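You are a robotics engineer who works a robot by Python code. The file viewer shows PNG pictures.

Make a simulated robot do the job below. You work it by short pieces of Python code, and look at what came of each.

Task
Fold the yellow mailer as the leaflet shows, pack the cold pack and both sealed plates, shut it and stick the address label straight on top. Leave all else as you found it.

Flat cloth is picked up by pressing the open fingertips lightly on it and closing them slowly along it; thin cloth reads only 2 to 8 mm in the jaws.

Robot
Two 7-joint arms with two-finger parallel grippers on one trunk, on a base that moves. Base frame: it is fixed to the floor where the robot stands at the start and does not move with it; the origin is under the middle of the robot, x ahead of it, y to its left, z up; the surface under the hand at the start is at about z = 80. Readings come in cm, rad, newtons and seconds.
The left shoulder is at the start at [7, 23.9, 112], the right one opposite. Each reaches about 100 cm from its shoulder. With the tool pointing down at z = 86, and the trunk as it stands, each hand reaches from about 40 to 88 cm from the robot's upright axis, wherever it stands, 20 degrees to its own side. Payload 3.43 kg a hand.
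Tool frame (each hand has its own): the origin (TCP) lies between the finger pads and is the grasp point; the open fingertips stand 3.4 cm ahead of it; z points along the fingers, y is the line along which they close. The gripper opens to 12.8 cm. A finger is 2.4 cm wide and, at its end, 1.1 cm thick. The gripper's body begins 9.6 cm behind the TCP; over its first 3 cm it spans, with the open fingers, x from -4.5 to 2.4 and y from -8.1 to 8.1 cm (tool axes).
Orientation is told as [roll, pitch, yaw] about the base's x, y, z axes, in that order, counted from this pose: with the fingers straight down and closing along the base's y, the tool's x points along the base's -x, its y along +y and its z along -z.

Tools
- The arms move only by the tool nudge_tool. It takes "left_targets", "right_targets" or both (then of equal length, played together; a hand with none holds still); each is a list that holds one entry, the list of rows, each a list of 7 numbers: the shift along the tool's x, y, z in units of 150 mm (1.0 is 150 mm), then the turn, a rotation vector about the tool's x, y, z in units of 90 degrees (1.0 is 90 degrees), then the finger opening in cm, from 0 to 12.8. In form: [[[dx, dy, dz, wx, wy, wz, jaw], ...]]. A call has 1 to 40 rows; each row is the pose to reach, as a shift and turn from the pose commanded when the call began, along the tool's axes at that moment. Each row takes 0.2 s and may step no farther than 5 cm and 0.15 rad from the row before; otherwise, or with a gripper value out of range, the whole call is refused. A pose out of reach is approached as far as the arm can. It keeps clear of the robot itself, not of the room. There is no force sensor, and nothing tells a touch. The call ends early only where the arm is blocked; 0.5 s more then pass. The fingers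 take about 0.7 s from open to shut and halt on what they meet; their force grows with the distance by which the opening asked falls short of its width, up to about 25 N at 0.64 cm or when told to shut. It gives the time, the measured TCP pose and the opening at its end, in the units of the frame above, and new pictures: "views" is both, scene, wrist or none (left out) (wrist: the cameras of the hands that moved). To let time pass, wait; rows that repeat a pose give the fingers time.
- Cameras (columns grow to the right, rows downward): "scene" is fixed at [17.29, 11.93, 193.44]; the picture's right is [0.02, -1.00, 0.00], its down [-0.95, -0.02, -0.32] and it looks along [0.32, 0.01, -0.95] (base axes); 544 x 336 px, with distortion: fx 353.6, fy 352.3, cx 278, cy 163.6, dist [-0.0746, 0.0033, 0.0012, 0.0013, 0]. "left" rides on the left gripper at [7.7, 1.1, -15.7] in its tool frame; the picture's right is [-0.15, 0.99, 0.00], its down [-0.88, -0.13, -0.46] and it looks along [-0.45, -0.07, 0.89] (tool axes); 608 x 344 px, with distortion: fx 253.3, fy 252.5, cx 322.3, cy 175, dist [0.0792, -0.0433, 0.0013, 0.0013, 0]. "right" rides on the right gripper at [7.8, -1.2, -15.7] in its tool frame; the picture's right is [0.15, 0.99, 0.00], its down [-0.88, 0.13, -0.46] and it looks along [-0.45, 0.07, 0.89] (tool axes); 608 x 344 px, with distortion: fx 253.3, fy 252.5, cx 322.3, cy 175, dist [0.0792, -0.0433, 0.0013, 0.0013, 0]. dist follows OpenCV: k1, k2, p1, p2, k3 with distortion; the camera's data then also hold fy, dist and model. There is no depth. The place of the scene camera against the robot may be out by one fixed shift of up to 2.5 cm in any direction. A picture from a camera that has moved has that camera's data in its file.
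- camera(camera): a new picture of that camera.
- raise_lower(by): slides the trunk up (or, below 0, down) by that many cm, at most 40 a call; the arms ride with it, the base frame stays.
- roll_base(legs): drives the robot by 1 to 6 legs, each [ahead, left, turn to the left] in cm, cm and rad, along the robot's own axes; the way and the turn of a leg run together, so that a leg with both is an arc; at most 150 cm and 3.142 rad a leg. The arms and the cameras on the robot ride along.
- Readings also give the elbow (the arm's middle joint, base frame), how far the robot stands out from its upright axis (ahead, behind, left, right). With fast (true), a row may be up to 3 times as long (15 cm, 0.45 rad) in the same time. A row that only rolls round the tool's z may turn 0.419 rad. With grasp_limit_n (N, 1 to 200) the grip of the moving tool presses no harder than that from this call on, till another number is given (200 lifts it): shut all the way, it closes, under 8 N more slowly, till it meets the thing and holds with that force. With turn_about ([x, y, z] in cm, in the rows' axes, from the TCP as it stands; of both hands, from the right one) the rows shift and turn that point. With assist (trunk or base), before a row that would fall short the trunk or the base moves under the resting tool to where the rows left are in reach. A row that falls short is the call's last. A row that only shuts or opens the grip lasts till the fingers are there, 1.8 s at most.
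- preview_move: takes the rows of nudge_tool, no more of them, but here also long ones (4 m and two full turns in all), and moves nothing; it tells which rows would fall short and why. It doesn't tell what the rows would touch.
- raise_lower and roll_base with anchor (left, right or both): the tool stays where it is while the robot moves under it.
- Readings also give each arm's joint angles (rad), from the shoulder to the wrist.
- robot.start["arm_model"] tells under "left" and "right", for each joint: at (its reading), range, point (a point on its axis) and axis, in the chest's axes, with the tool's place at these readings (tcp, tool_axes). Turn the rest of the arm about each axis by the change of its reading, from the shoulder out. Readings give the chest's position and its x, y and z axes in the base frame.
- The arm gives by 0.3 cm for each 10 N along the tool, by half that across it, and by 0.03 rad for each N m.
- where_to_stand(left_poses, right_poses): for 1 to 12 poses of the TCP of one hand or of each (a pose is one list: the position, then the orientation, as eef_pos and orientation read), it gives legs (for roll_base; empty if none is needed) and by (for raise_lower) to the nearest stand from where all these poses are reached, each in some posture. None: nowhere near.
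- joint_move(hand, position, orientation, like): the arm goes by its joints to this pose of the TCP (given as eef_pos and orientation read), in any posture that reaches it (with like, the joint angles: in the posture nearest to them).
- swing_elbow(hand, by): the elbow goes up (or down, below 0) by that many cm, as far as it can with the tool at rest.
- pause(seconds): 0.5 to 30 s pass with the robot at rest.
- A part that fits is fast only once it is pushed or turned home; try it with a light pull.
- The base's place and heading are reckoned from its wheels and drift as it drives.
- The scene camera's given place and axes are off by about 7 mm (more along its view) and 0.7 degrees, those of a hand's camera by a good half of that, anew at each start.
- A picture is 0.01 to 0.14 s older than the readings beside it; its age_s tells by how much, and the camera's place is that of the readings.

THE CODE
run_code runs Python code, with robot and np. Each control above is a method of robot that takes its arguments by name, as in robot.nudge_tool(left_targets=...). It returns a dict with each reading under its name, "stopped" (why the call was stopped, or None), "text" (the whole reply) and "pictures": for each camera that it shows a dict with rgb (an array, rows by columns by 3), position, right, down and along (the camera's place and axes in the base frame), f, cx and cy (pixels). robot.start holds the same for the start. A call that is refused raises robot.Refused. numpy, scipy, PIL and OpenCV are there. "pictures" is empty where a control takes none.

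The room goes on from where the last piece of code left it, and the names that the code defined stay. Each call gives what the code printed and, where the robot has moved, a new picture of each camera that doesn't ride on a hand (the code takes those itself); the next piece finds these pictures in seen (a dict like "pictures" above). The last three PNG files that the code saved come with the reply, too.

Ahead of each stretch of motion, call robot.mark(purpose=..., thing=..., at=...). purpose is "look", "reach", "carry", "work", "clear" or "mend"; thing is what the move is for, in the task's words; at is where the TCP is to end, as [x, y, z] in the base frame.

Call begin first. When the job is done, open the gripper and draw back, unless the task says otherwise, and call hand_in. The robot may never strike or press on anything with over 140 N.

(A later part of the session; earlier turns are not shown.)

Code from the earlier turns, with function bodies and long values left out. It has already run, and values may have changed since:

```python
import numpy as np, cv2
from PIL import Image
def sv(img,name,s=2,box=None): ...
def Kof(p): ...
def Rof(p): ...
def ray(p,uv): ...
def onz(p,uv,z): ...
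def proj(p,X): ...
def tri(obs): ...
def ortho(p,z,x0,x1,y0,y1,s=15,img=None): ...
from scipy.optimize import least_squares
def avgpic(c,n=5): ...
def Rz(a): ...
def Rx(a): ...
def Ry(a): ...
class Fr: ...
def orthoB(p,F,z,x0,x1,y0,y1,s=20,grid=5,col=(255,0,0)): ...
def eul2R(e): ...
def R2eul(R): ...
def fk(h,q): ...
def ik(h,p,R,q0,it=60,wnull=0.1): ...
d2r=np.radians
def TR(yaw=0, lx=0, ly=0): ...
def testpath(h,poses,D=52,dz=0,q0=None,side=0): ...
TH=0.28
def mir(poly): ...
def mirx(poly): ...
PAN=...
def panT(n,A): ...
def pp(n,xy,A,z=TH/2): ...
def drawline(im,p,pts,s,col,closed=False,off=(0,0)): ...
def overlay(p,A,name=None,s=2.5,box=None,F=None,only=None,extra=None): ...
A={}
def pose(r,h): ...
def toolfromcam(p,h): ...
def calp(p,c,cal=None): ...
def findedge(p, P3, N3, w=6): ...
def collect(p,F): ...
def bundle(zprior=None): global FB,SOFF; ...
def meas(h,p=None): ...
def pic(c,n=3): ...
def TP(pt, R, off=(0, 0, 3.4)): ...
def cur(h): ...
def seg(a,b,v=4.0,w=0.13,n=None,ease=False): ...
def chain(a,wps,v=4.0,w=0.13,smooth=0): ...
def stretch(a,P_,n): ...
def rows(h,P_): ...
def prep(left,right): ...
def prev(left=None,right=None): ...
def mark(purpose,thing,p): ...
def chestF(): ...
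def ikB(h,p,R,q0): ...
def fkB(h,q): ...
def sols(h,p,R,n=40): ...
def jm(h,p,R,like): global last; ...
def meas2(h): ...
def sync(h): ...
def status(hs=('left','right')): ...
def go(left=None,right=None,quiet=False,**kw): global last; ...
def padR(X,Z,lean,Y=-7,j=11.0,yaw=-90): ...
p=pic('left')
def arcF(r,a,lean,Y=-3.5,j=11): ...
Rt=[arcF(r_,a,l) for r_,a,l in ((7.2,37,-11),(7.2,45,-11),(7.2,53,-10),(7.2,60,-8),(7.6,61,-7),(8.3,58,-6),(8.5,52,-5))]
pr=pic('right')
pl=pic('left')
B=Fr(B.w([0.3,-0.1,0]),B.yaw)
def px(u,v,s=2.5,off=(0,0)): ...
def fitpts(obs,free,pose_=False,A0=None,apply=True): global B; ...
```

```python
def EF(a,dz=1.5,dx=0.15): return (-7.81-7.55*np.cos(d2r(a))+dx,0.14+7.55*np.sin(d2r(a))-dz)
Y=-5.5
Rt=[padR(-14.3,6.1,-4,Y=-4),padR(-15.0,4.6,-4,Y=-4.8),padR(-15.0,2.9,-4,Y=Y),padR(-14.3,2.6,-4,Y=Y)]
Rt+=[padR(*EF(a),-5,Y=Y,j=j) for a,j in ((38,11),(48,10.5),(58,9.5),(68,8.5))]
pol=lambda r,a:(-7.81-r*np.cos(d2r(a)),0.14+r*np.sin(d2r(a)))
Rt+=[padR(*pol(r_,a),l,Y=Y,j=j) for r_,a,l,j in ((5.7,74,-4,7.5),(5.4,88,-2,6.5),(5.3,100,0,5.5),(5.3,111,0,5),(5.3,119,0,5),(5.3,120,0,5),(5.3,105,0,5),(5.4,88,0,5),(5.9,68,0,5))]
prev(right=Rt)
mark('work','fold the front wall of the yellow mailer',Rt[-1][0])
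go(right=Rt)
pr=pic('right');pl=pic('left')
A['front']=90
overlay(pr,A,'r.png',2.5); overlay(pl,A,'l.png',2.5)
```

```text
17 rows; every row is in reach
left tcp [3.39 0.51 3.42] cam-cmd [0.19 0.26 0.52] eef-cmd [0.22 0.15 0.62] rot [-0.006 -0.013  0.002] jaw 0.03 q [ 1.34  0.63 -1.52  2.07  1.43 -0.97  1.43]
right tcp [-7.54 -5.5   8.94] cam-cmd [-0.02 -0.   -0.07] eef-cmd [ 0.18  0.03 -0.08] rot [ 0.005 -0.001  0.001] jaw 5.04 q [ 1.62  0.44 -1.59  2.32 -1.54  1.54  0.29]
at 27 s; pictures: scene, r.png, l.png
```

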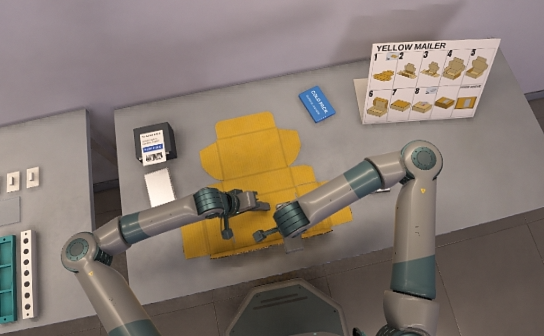

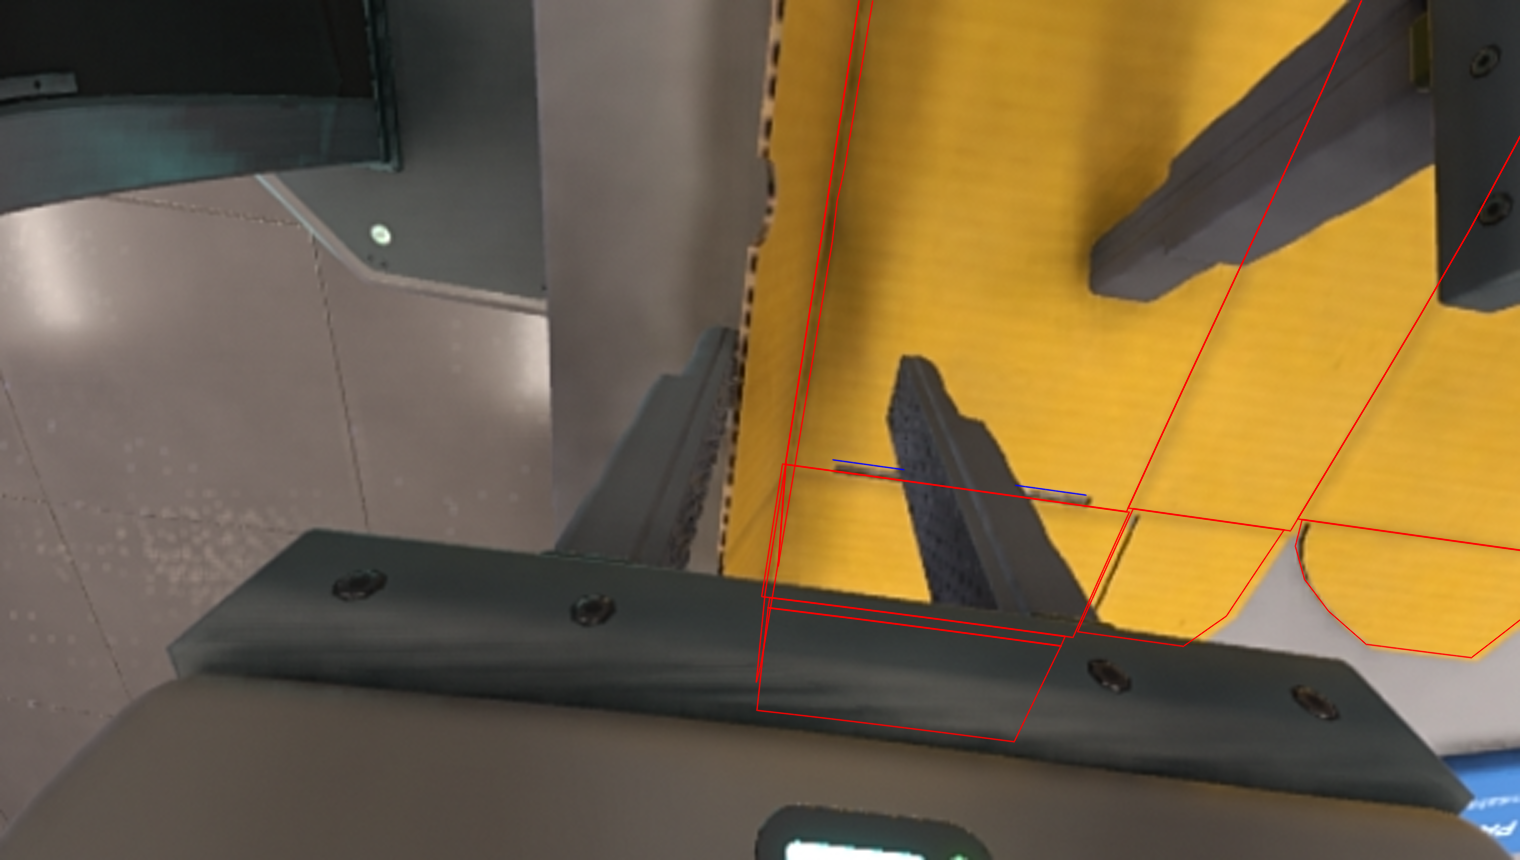

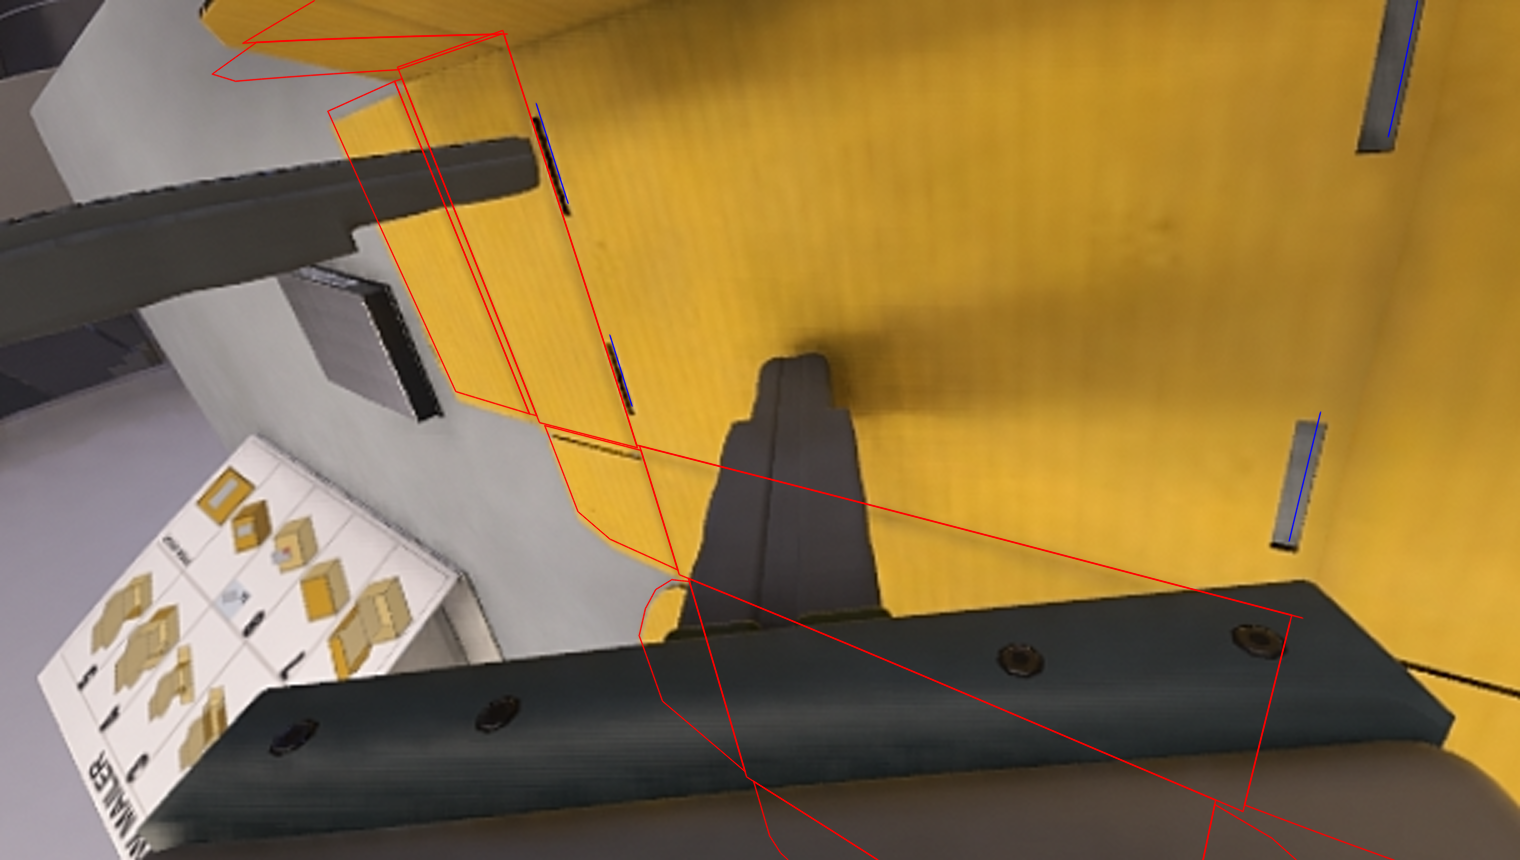

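```python
obs=[(pl,'base',(-2.55,11.37),px(1375,151)),(pl,'base',(2.55,11.37),px(1312,422)),(pl,'base',(5.77,11.37),px(1284,545)),
(pr,'base',(-5.77,-11.4),px(836,468)),(pr,'base',(5.77,-11.4),px(1088,501)),(pr,'front',(-15.3,-1.05),px(752,250)),(pr,'front',(-15.3,1.05),px(764,150))]
fitpts(obs,['front'],True)
overlay(pr,A,'r.png',5,(230,0,480,260))
```

```text
{'front': np.float64(72.15), 'dx': np.float64(0.25), 'dy': np.float64(-0.17), 'dyaw': np.float64(0.3)} res [-0.3 -0.9 -0.6 -0.7 -1.   0.7  0.8 -1.   1.3 -0.6  0.8 -3.7 -0.4  1.8]
at 27 s; pictures: r.png
```

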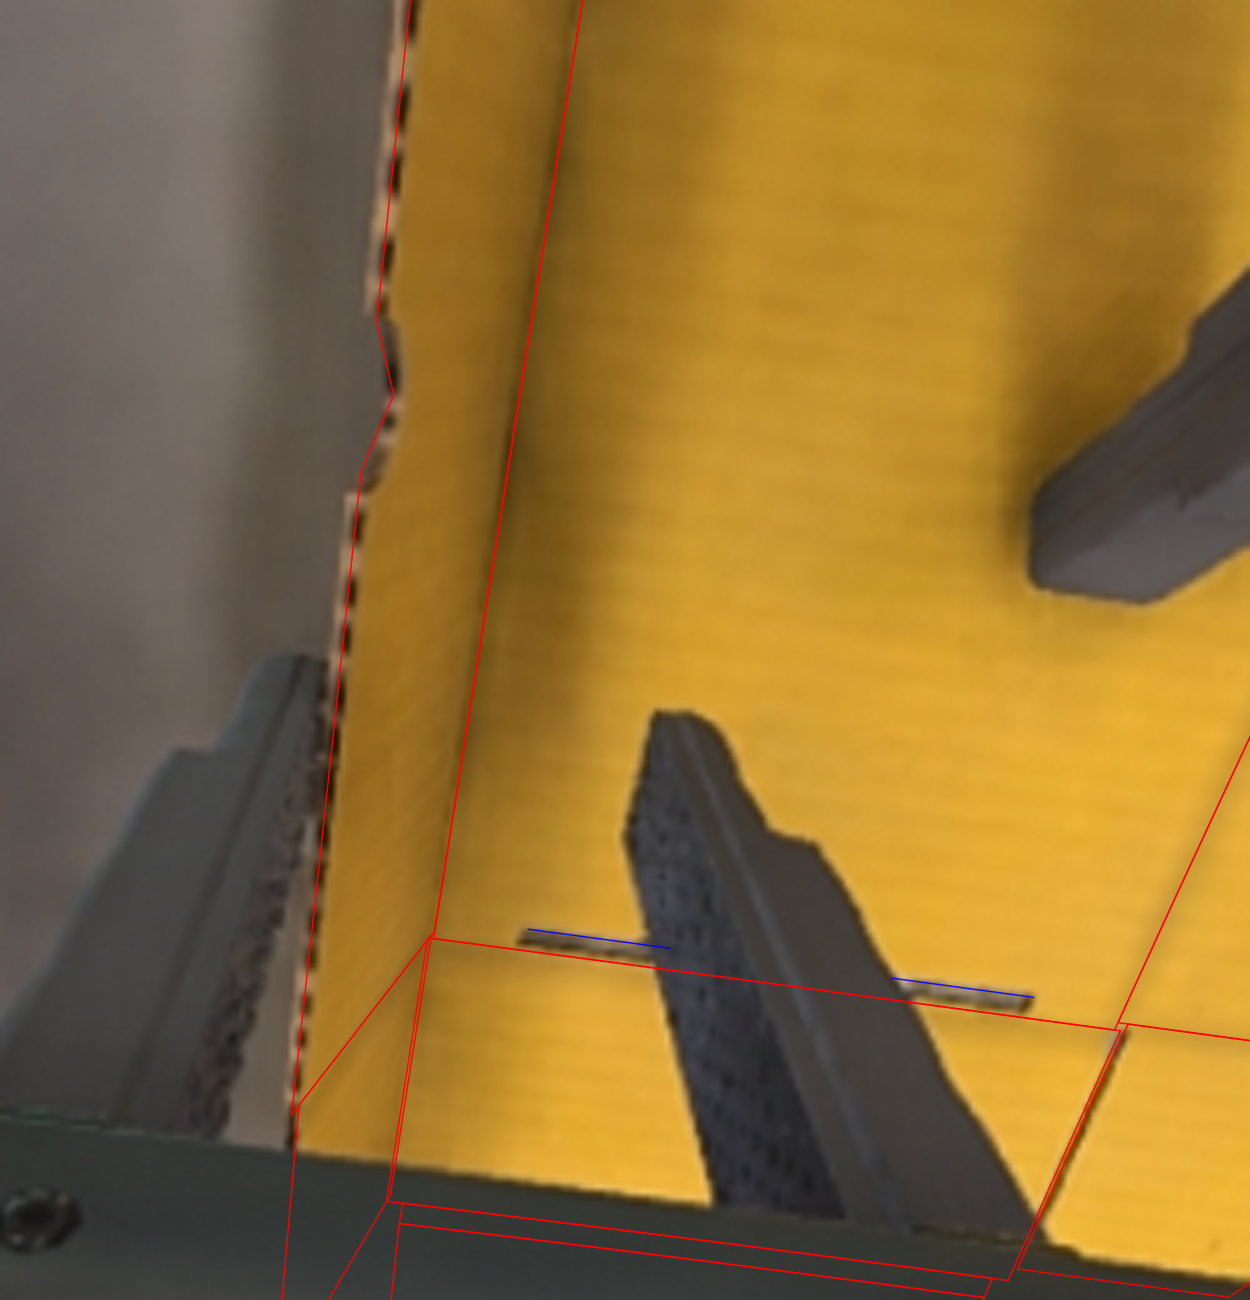

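```python
Y=-8.5
Rt=[padR(-10.8,5.5,0,Y=-7,j=5),padR(-10.4,5.4,0,Y=Y,j=5)]
Rt+=[padR(*pol(r_,a),0,Y=Y,j=5) for r_,a in ((5.4,85),(5.3,105),(5.3,122),(5.3,136),(5.3,146),(5.3,150),(5.3,150),(5.3,150),(5.3,130),(5.3,105),(5.5,80),(6.2,62))]
prev(right=Rt)
go(right=Rt)
pr=pic('right');pl=pic('left')
A['front']=90
overlay(pr,A,'r.png',2.5); overlay(pl,A,'l.png',2.5)
```

```text
14 rows; every row is in reach
left tcp [3.08 0.57 3.53] cam-cmd [0.13 0.17 0.62] eef-cmd [0.23 0.14 0.62] rot [-0.007 -0.012  0.001] jaw 0.03 q [ 1.34  0.63 -1.52  2.08  1.43 -0.97  1.43]
right tcp [-8.13 -8.52  9.06] cam-cmd [ 0.1  -0.02  0.05] eef-cmd [ 0.13  0.16 -0.08] rot [ 0.002 -0.001 -0.001] jaw 5.01 q [ 1.63  0.52 -1.58  2.37 -1.53  1.54  0.25]
at 31 s; pictures: scene, r.png, l.png
```

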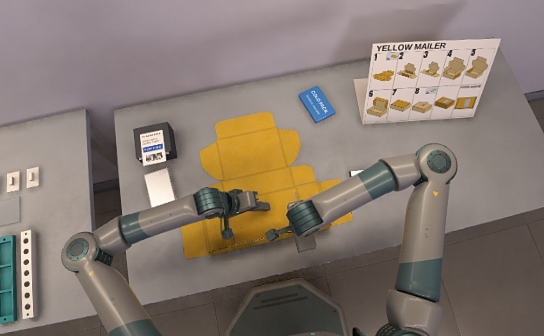

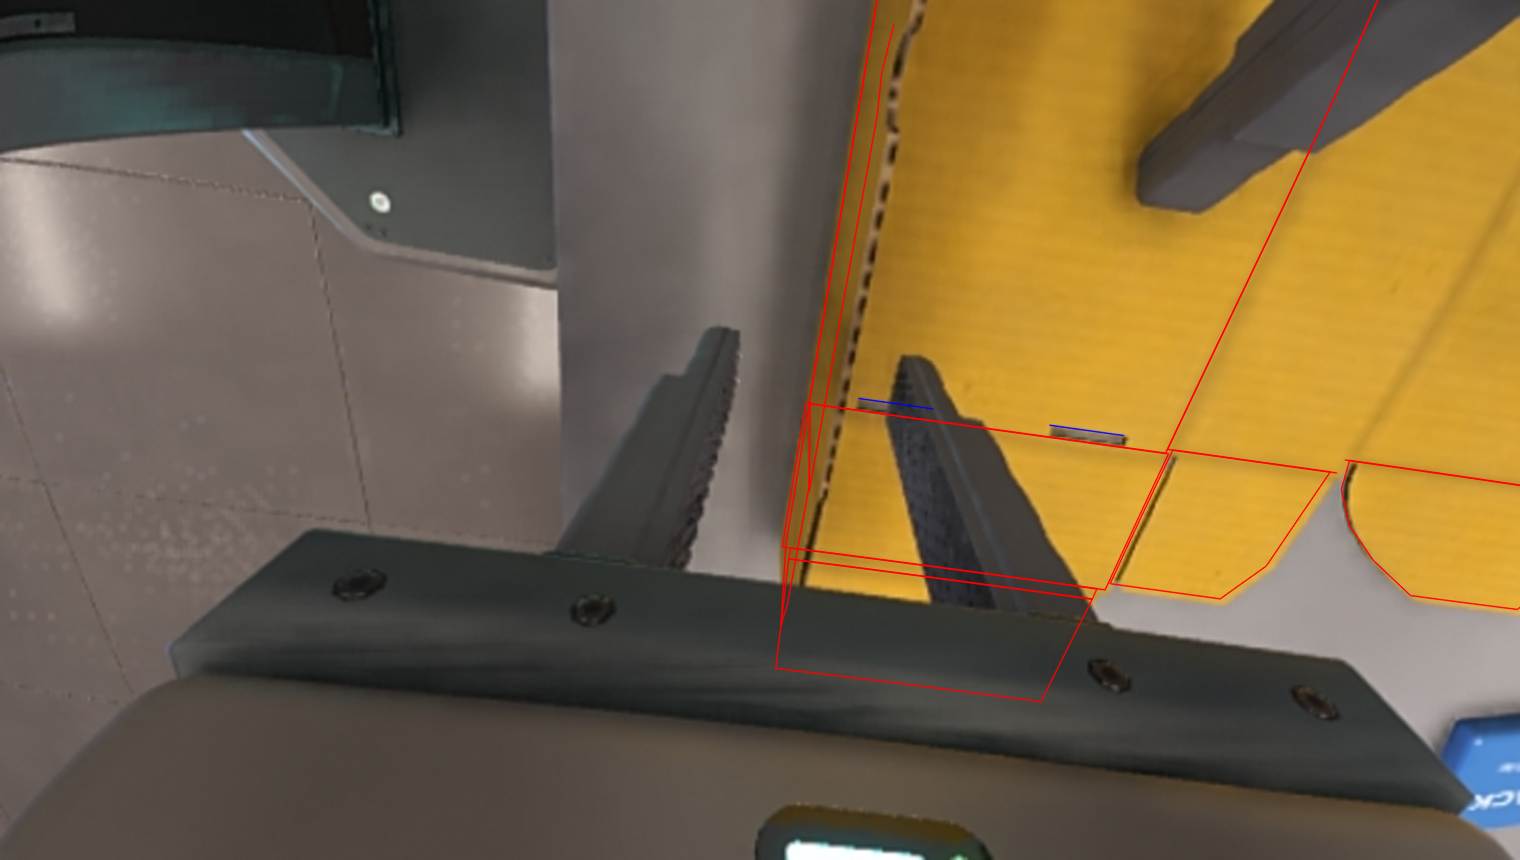

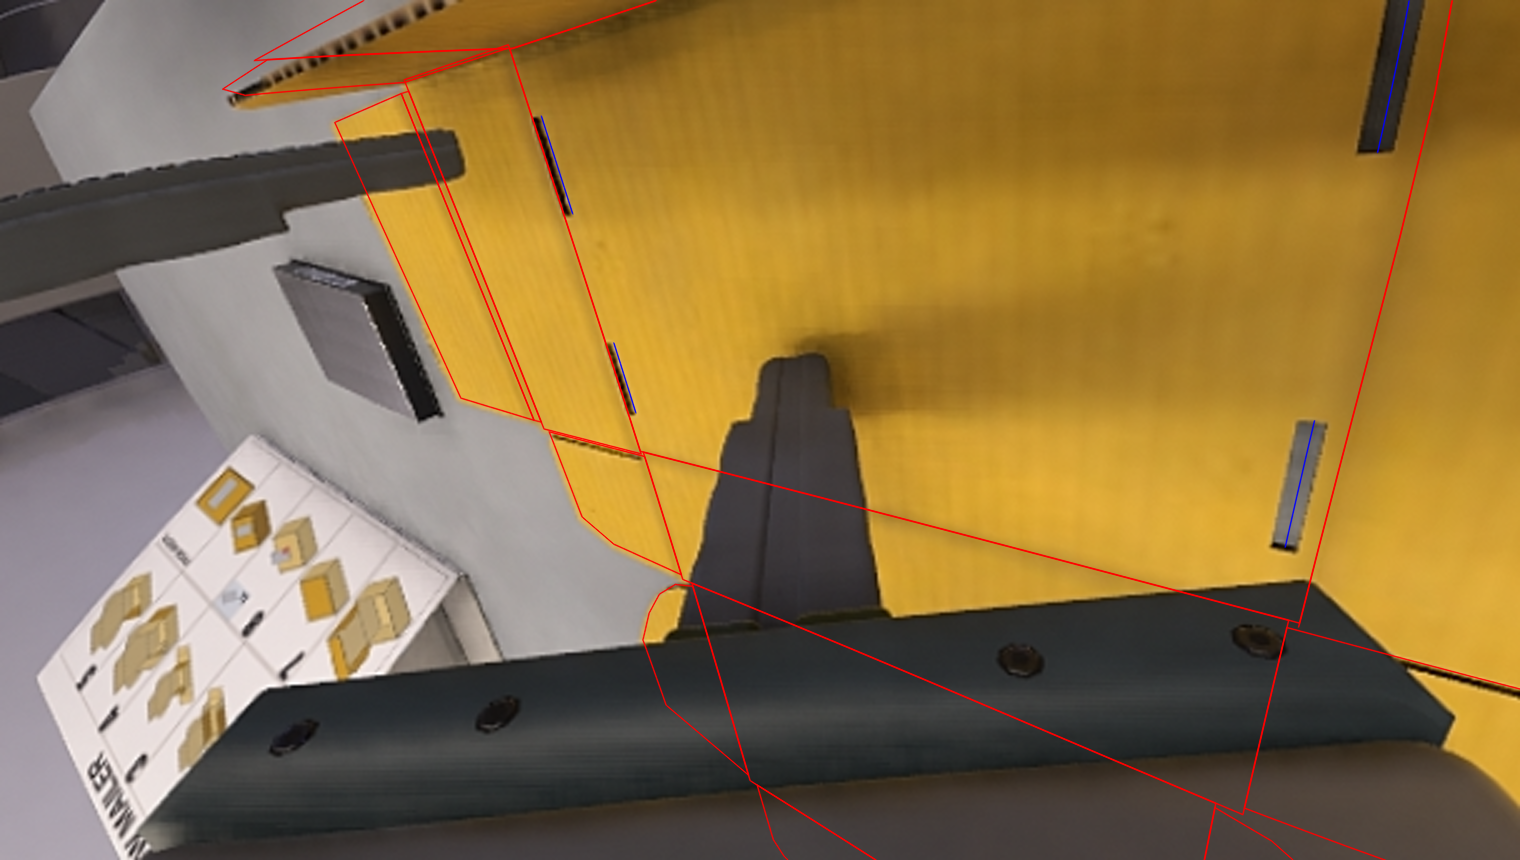

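```python
fitpts([(pl,'fearR',(-13.45,-19.12),px(231,100)),(pr,'front',(-15.3,-1.05),px(892,125))],['front'])
def padS(X,Y,Z,lean,sg=-1,j=11.0,lx=0,yaw=0):
    # pad edge of the finger on side sg (−1 right, +1 left); lean>0 = hand leans outward
    R=TR(yaw,lx,sg*lean); return (TP((X,Y,Z),R,(0,sg*j/2,3.4)),R,j)
a=cur('right')
Rt=[padR(x-5,5.6,0,Y=-8.5,j=5) for x in (-7.3,-8.7,-9.25,-9.25,-8.0)]
Rt+=chain(Rt[-1],[(np.array([-8.0,-9.5,13.5]),TR(-88),5,2.5),(np.array([5,-16,13.5]),TR(-50),8),padS(23.7,-18.6,3,3),padS(23.7,-18.1,0.5,3)+(1.3,)],v=4,w=0.14,smooth=1)
prev(right=Rt)
mark('reach','lid of the yellow mailer',Rt[-1][0])
go(right=Rt)
pr=pic('right');pl=pic('left')
overlay(pr,A,'r.png',2.5); overlay(pl,A,'l.png',2.5)
```

```text
{'front': np.float64(92.0)} res [ 6.8  0.5 -2.3 -0.7]
22 rows; every row is in reach
left tcp [3.08 0.56 3.52] cam-cmd [0.13 0.16 0.62] eef-cmd [0.16 0.21 0.55] rot [-0.007 -0.013  0.001] jaw 0.03 q [ 1.34  0.63 -1.52  2.08  1.42 -0.97  1.43]
right tcp [ 23.67 -12.68   4.12] cam-cmd [-0.03  0.1  -0.06] eef-cmd [-0.01 -0.04 -0.06] rot [ 0.006 -0.002 -0.001] jaw 11.02 q [ 1.49  0.4  -1.52  1.28 -1.61  1.52 -2.29]
at 36 s; pictures: scene, r.png, l.png
```

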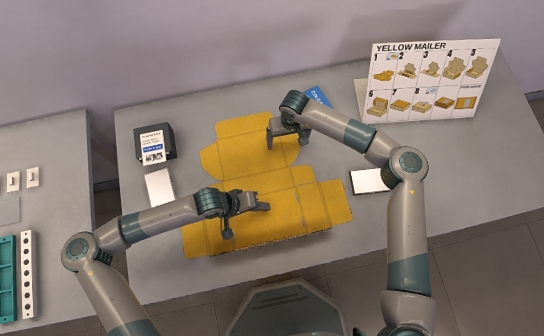

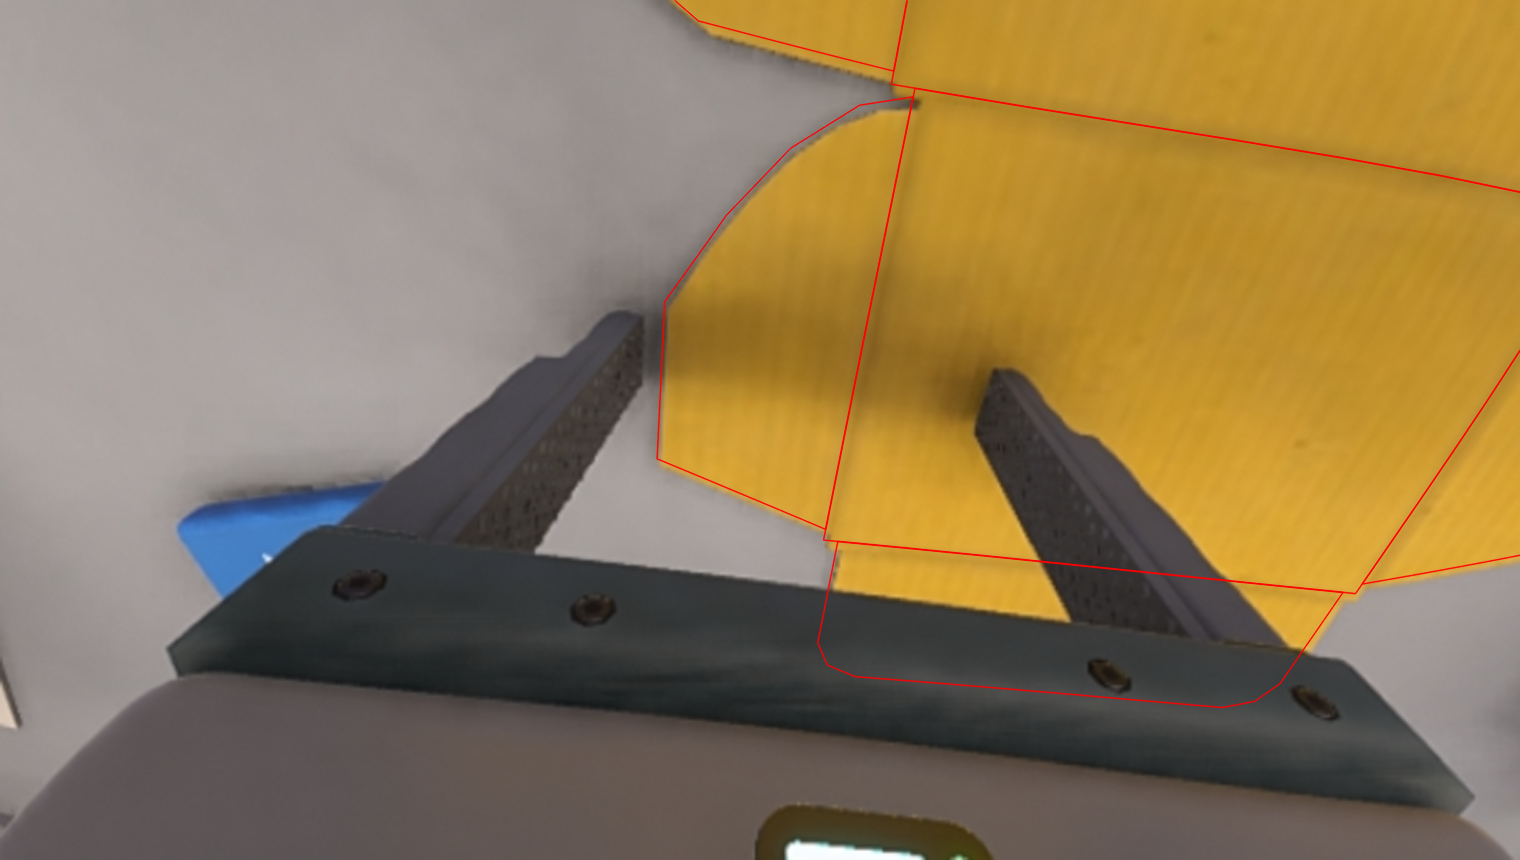

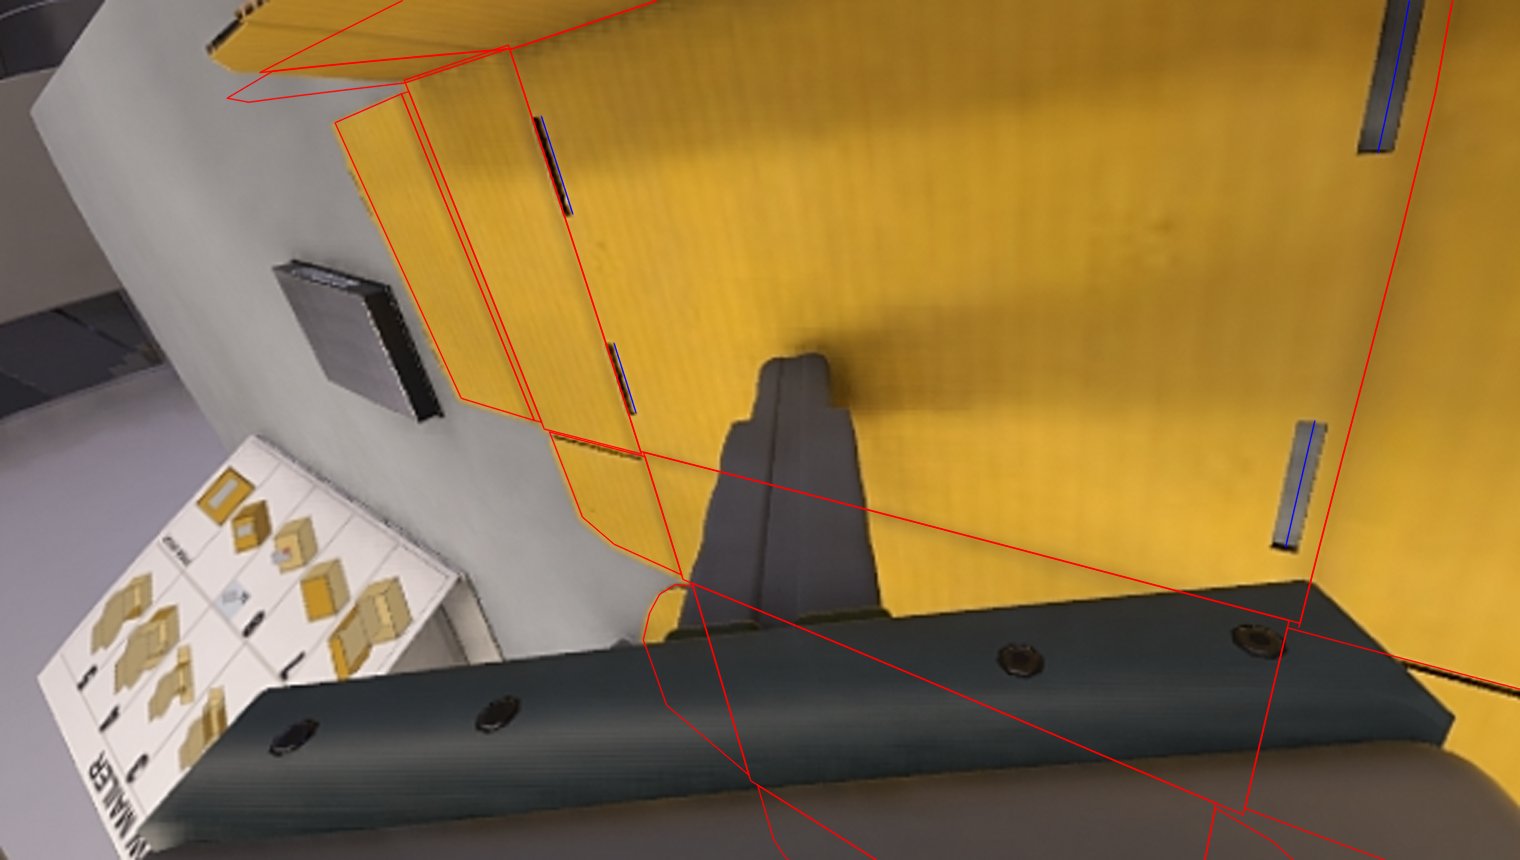

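```python
fitpts([(pl,'fearR',(-13.45,-19.12),px(209,49))],['front'])
fitpts([(pl,'fearR',(-13.45,-19.12),px(231,100))],['front'],apply=False)
ps=pic('scene',6)
overlay(ps,A,'s.png',7,(170,170,370,280))
overlay(pl,A,'l.png',6,(50,0,250,120))
```

```text
{'front': np.float64(74.71)} res [ 7.9 -1.4]
{'front': np.float64(89.52)} res [ 5.3 -2.5]
at 36 s; pictures: s.png, l.png
```

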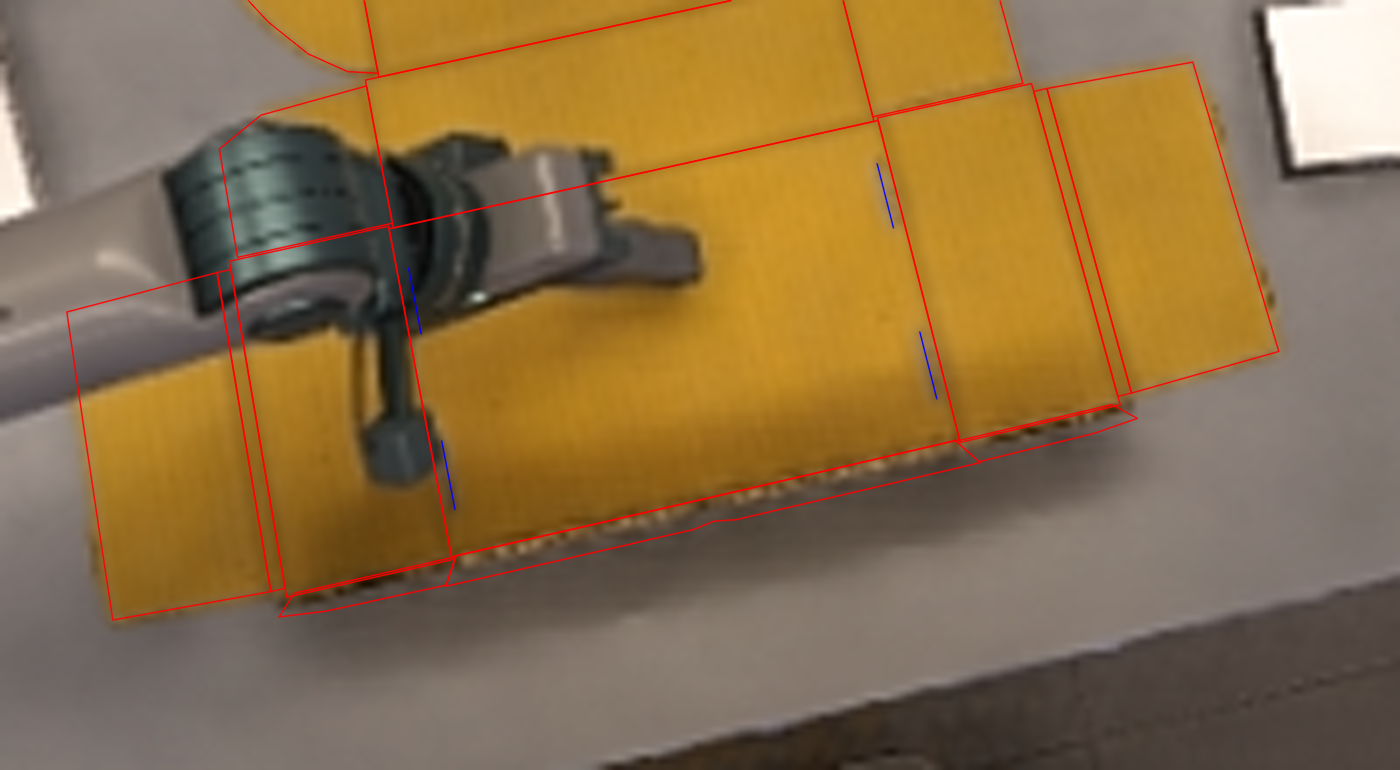

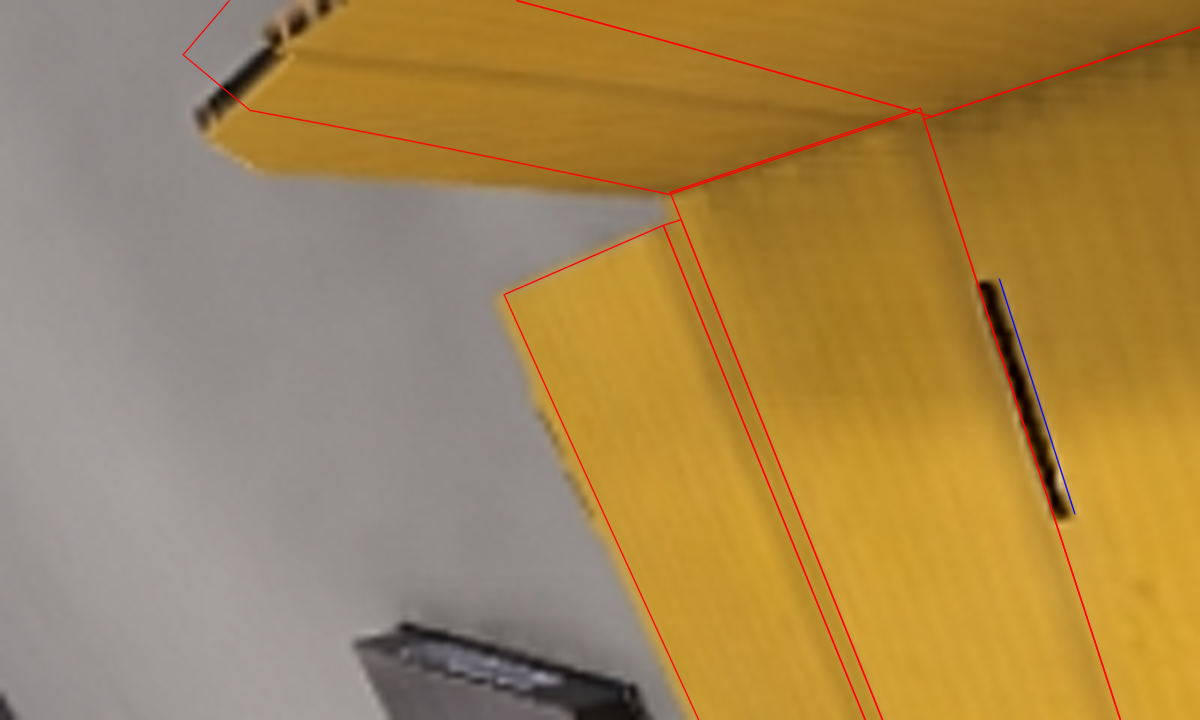

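```python
fitpts([(pl,'fearR',(-14.67,-16.89),px(209,49)),(pl,'fearR',(-13.45,-19.12),px(255,170,6,(50,0)))],['front'])
fitpts([(pl,'fearR',(-14.67,-16.89),px(231,100))],['front'],apply=False)
```

```text
{'front': np.float64(81.3)} res [-0.6  0.9  1.2 -1.4]
{'front': np.float64(92.87)} res [-1.   0.5]
at 36 s; pictures: none, as the robot has not moved
```

```python
a=cur('left'); Lh=(a[0]+[0,0,-0.38],a[1],0)
def arcD(r,a,lean,X=23.7,j=11): return padS(X,-11.0-r*np.cos(d2r(a)),0.12+r*np.sin(d2r(a)),lean,j=j)
Rt=[padS(23.7,-17.95,0.05,3),padS(23.7,-17.7,-0.2,3),padS(23.7,-17.35,-0.2,3),padS(23.7,-17.05,-0.15,3)]
Rt+=[arcD(r_,a,l) for r_,a,l in ((5.98,-1,3),(5.95,5,4),(5.92,13,6),(5.9,22,8),(5.88,32,10),(5.88,42,10),(5.9,52,10),(5.95,61,10),(6.5,62,12),(7.3,58,17),(7.8,50,23))]
prev([Lh],Rt)
mark('work','lift the lid flap of the yellow mailer',Rt[-1][0])
go([Lh],Rt)
pr=pic('right');pl=pic('left'); A['dustR']=35
overlay(pr,A,'r.png',2.5); overlay(pl,A,'l.png',2.5)
```

```text
15 rows; every row is in reach
left tcp [3.07 0.65 3.23] cam-cmd [0.12 0.25 0.71] eef-cmd [0.17 0.14 1.  ] rot [-0.008 -0.013  0.   ] jaw 0.03 q [ 1.33  0.63 -1.52  2.07  1.42 -0.96  1.43]
right tcp [ 23.67 -12.37  11.37] cam-cmd [-0.03 -0.1  -0.  ] eef-cmd [ 0.06  0.12 -0.01] rot [ 0.004 -0.001 -0.003] jaw 11.02 q [ 1.48  0.52 -1.35  1.31 -1.4   1.43 -2.4 ]
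at 39 s; pictures: scene, r.png, l.png
```

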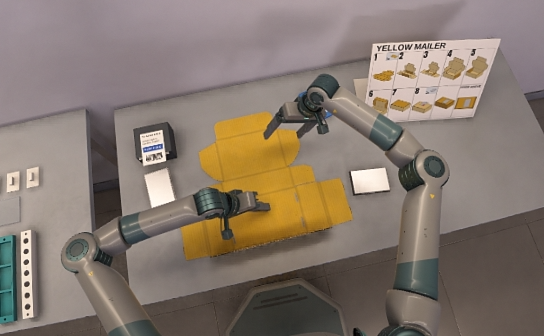

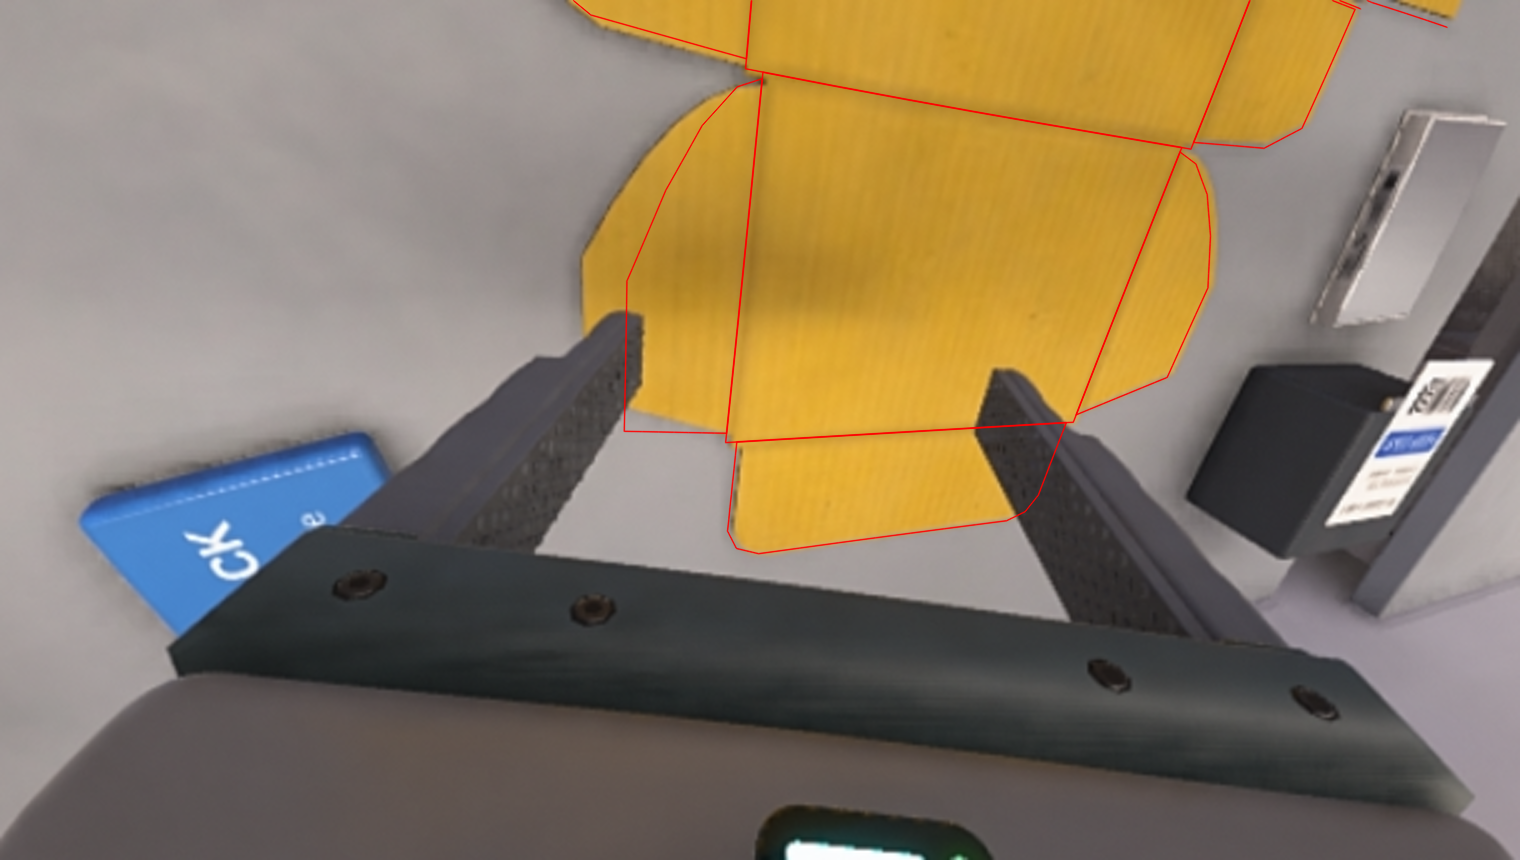

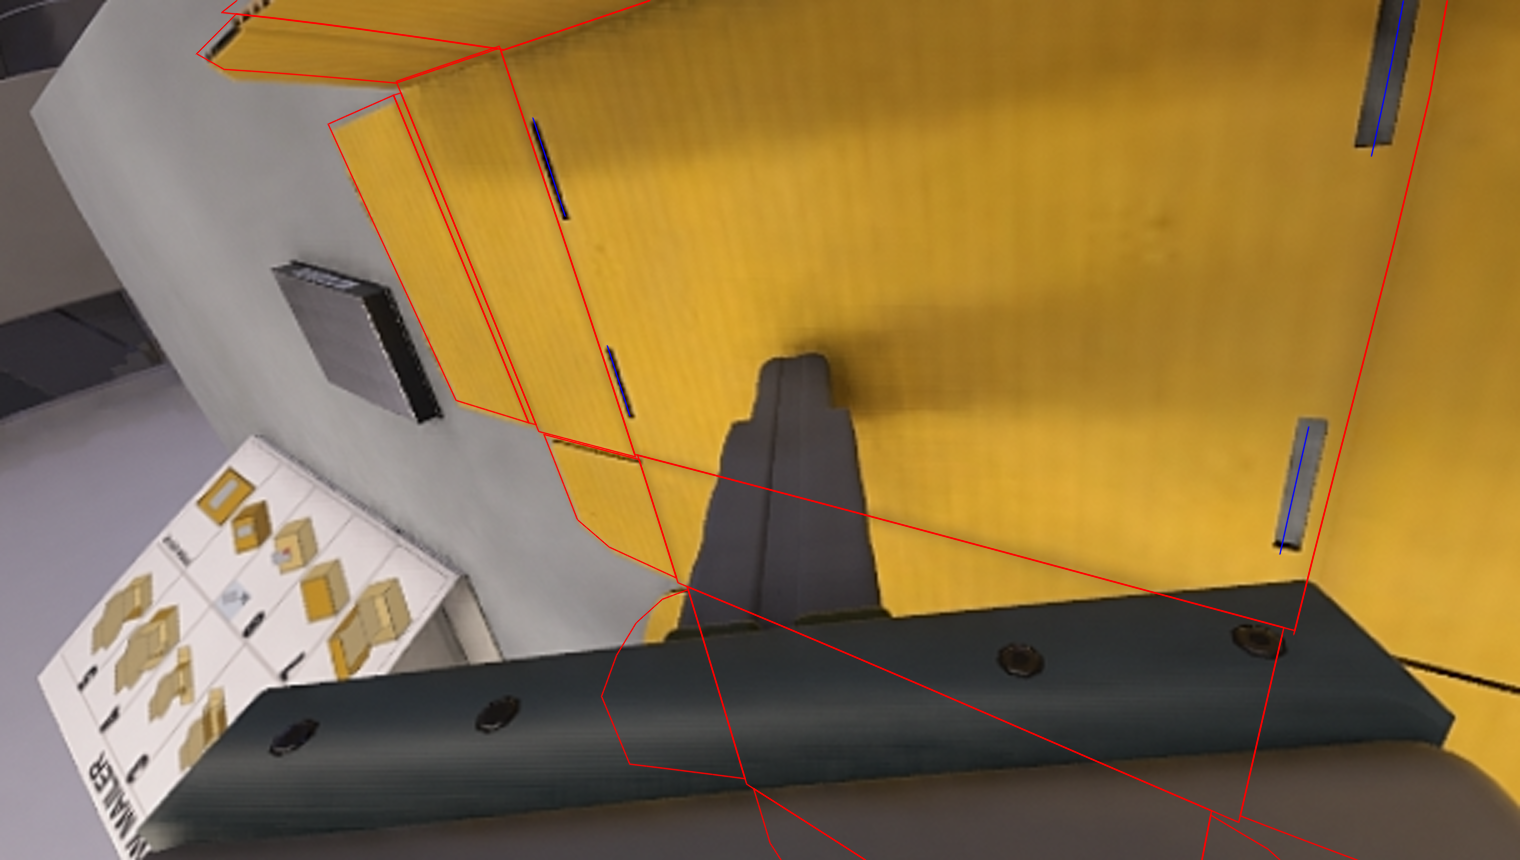

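```python
A['dustR']=0
Image.fromarray(orthoB(pr,B,TH,6,40,-22,22,30,grid=2)).save('r.png')
sv(pr['rgb'],'z.png',6,(200,0,400,230))
Pdisp=pr
```

```text
at 39 s; pictures: r.png, z.png
```

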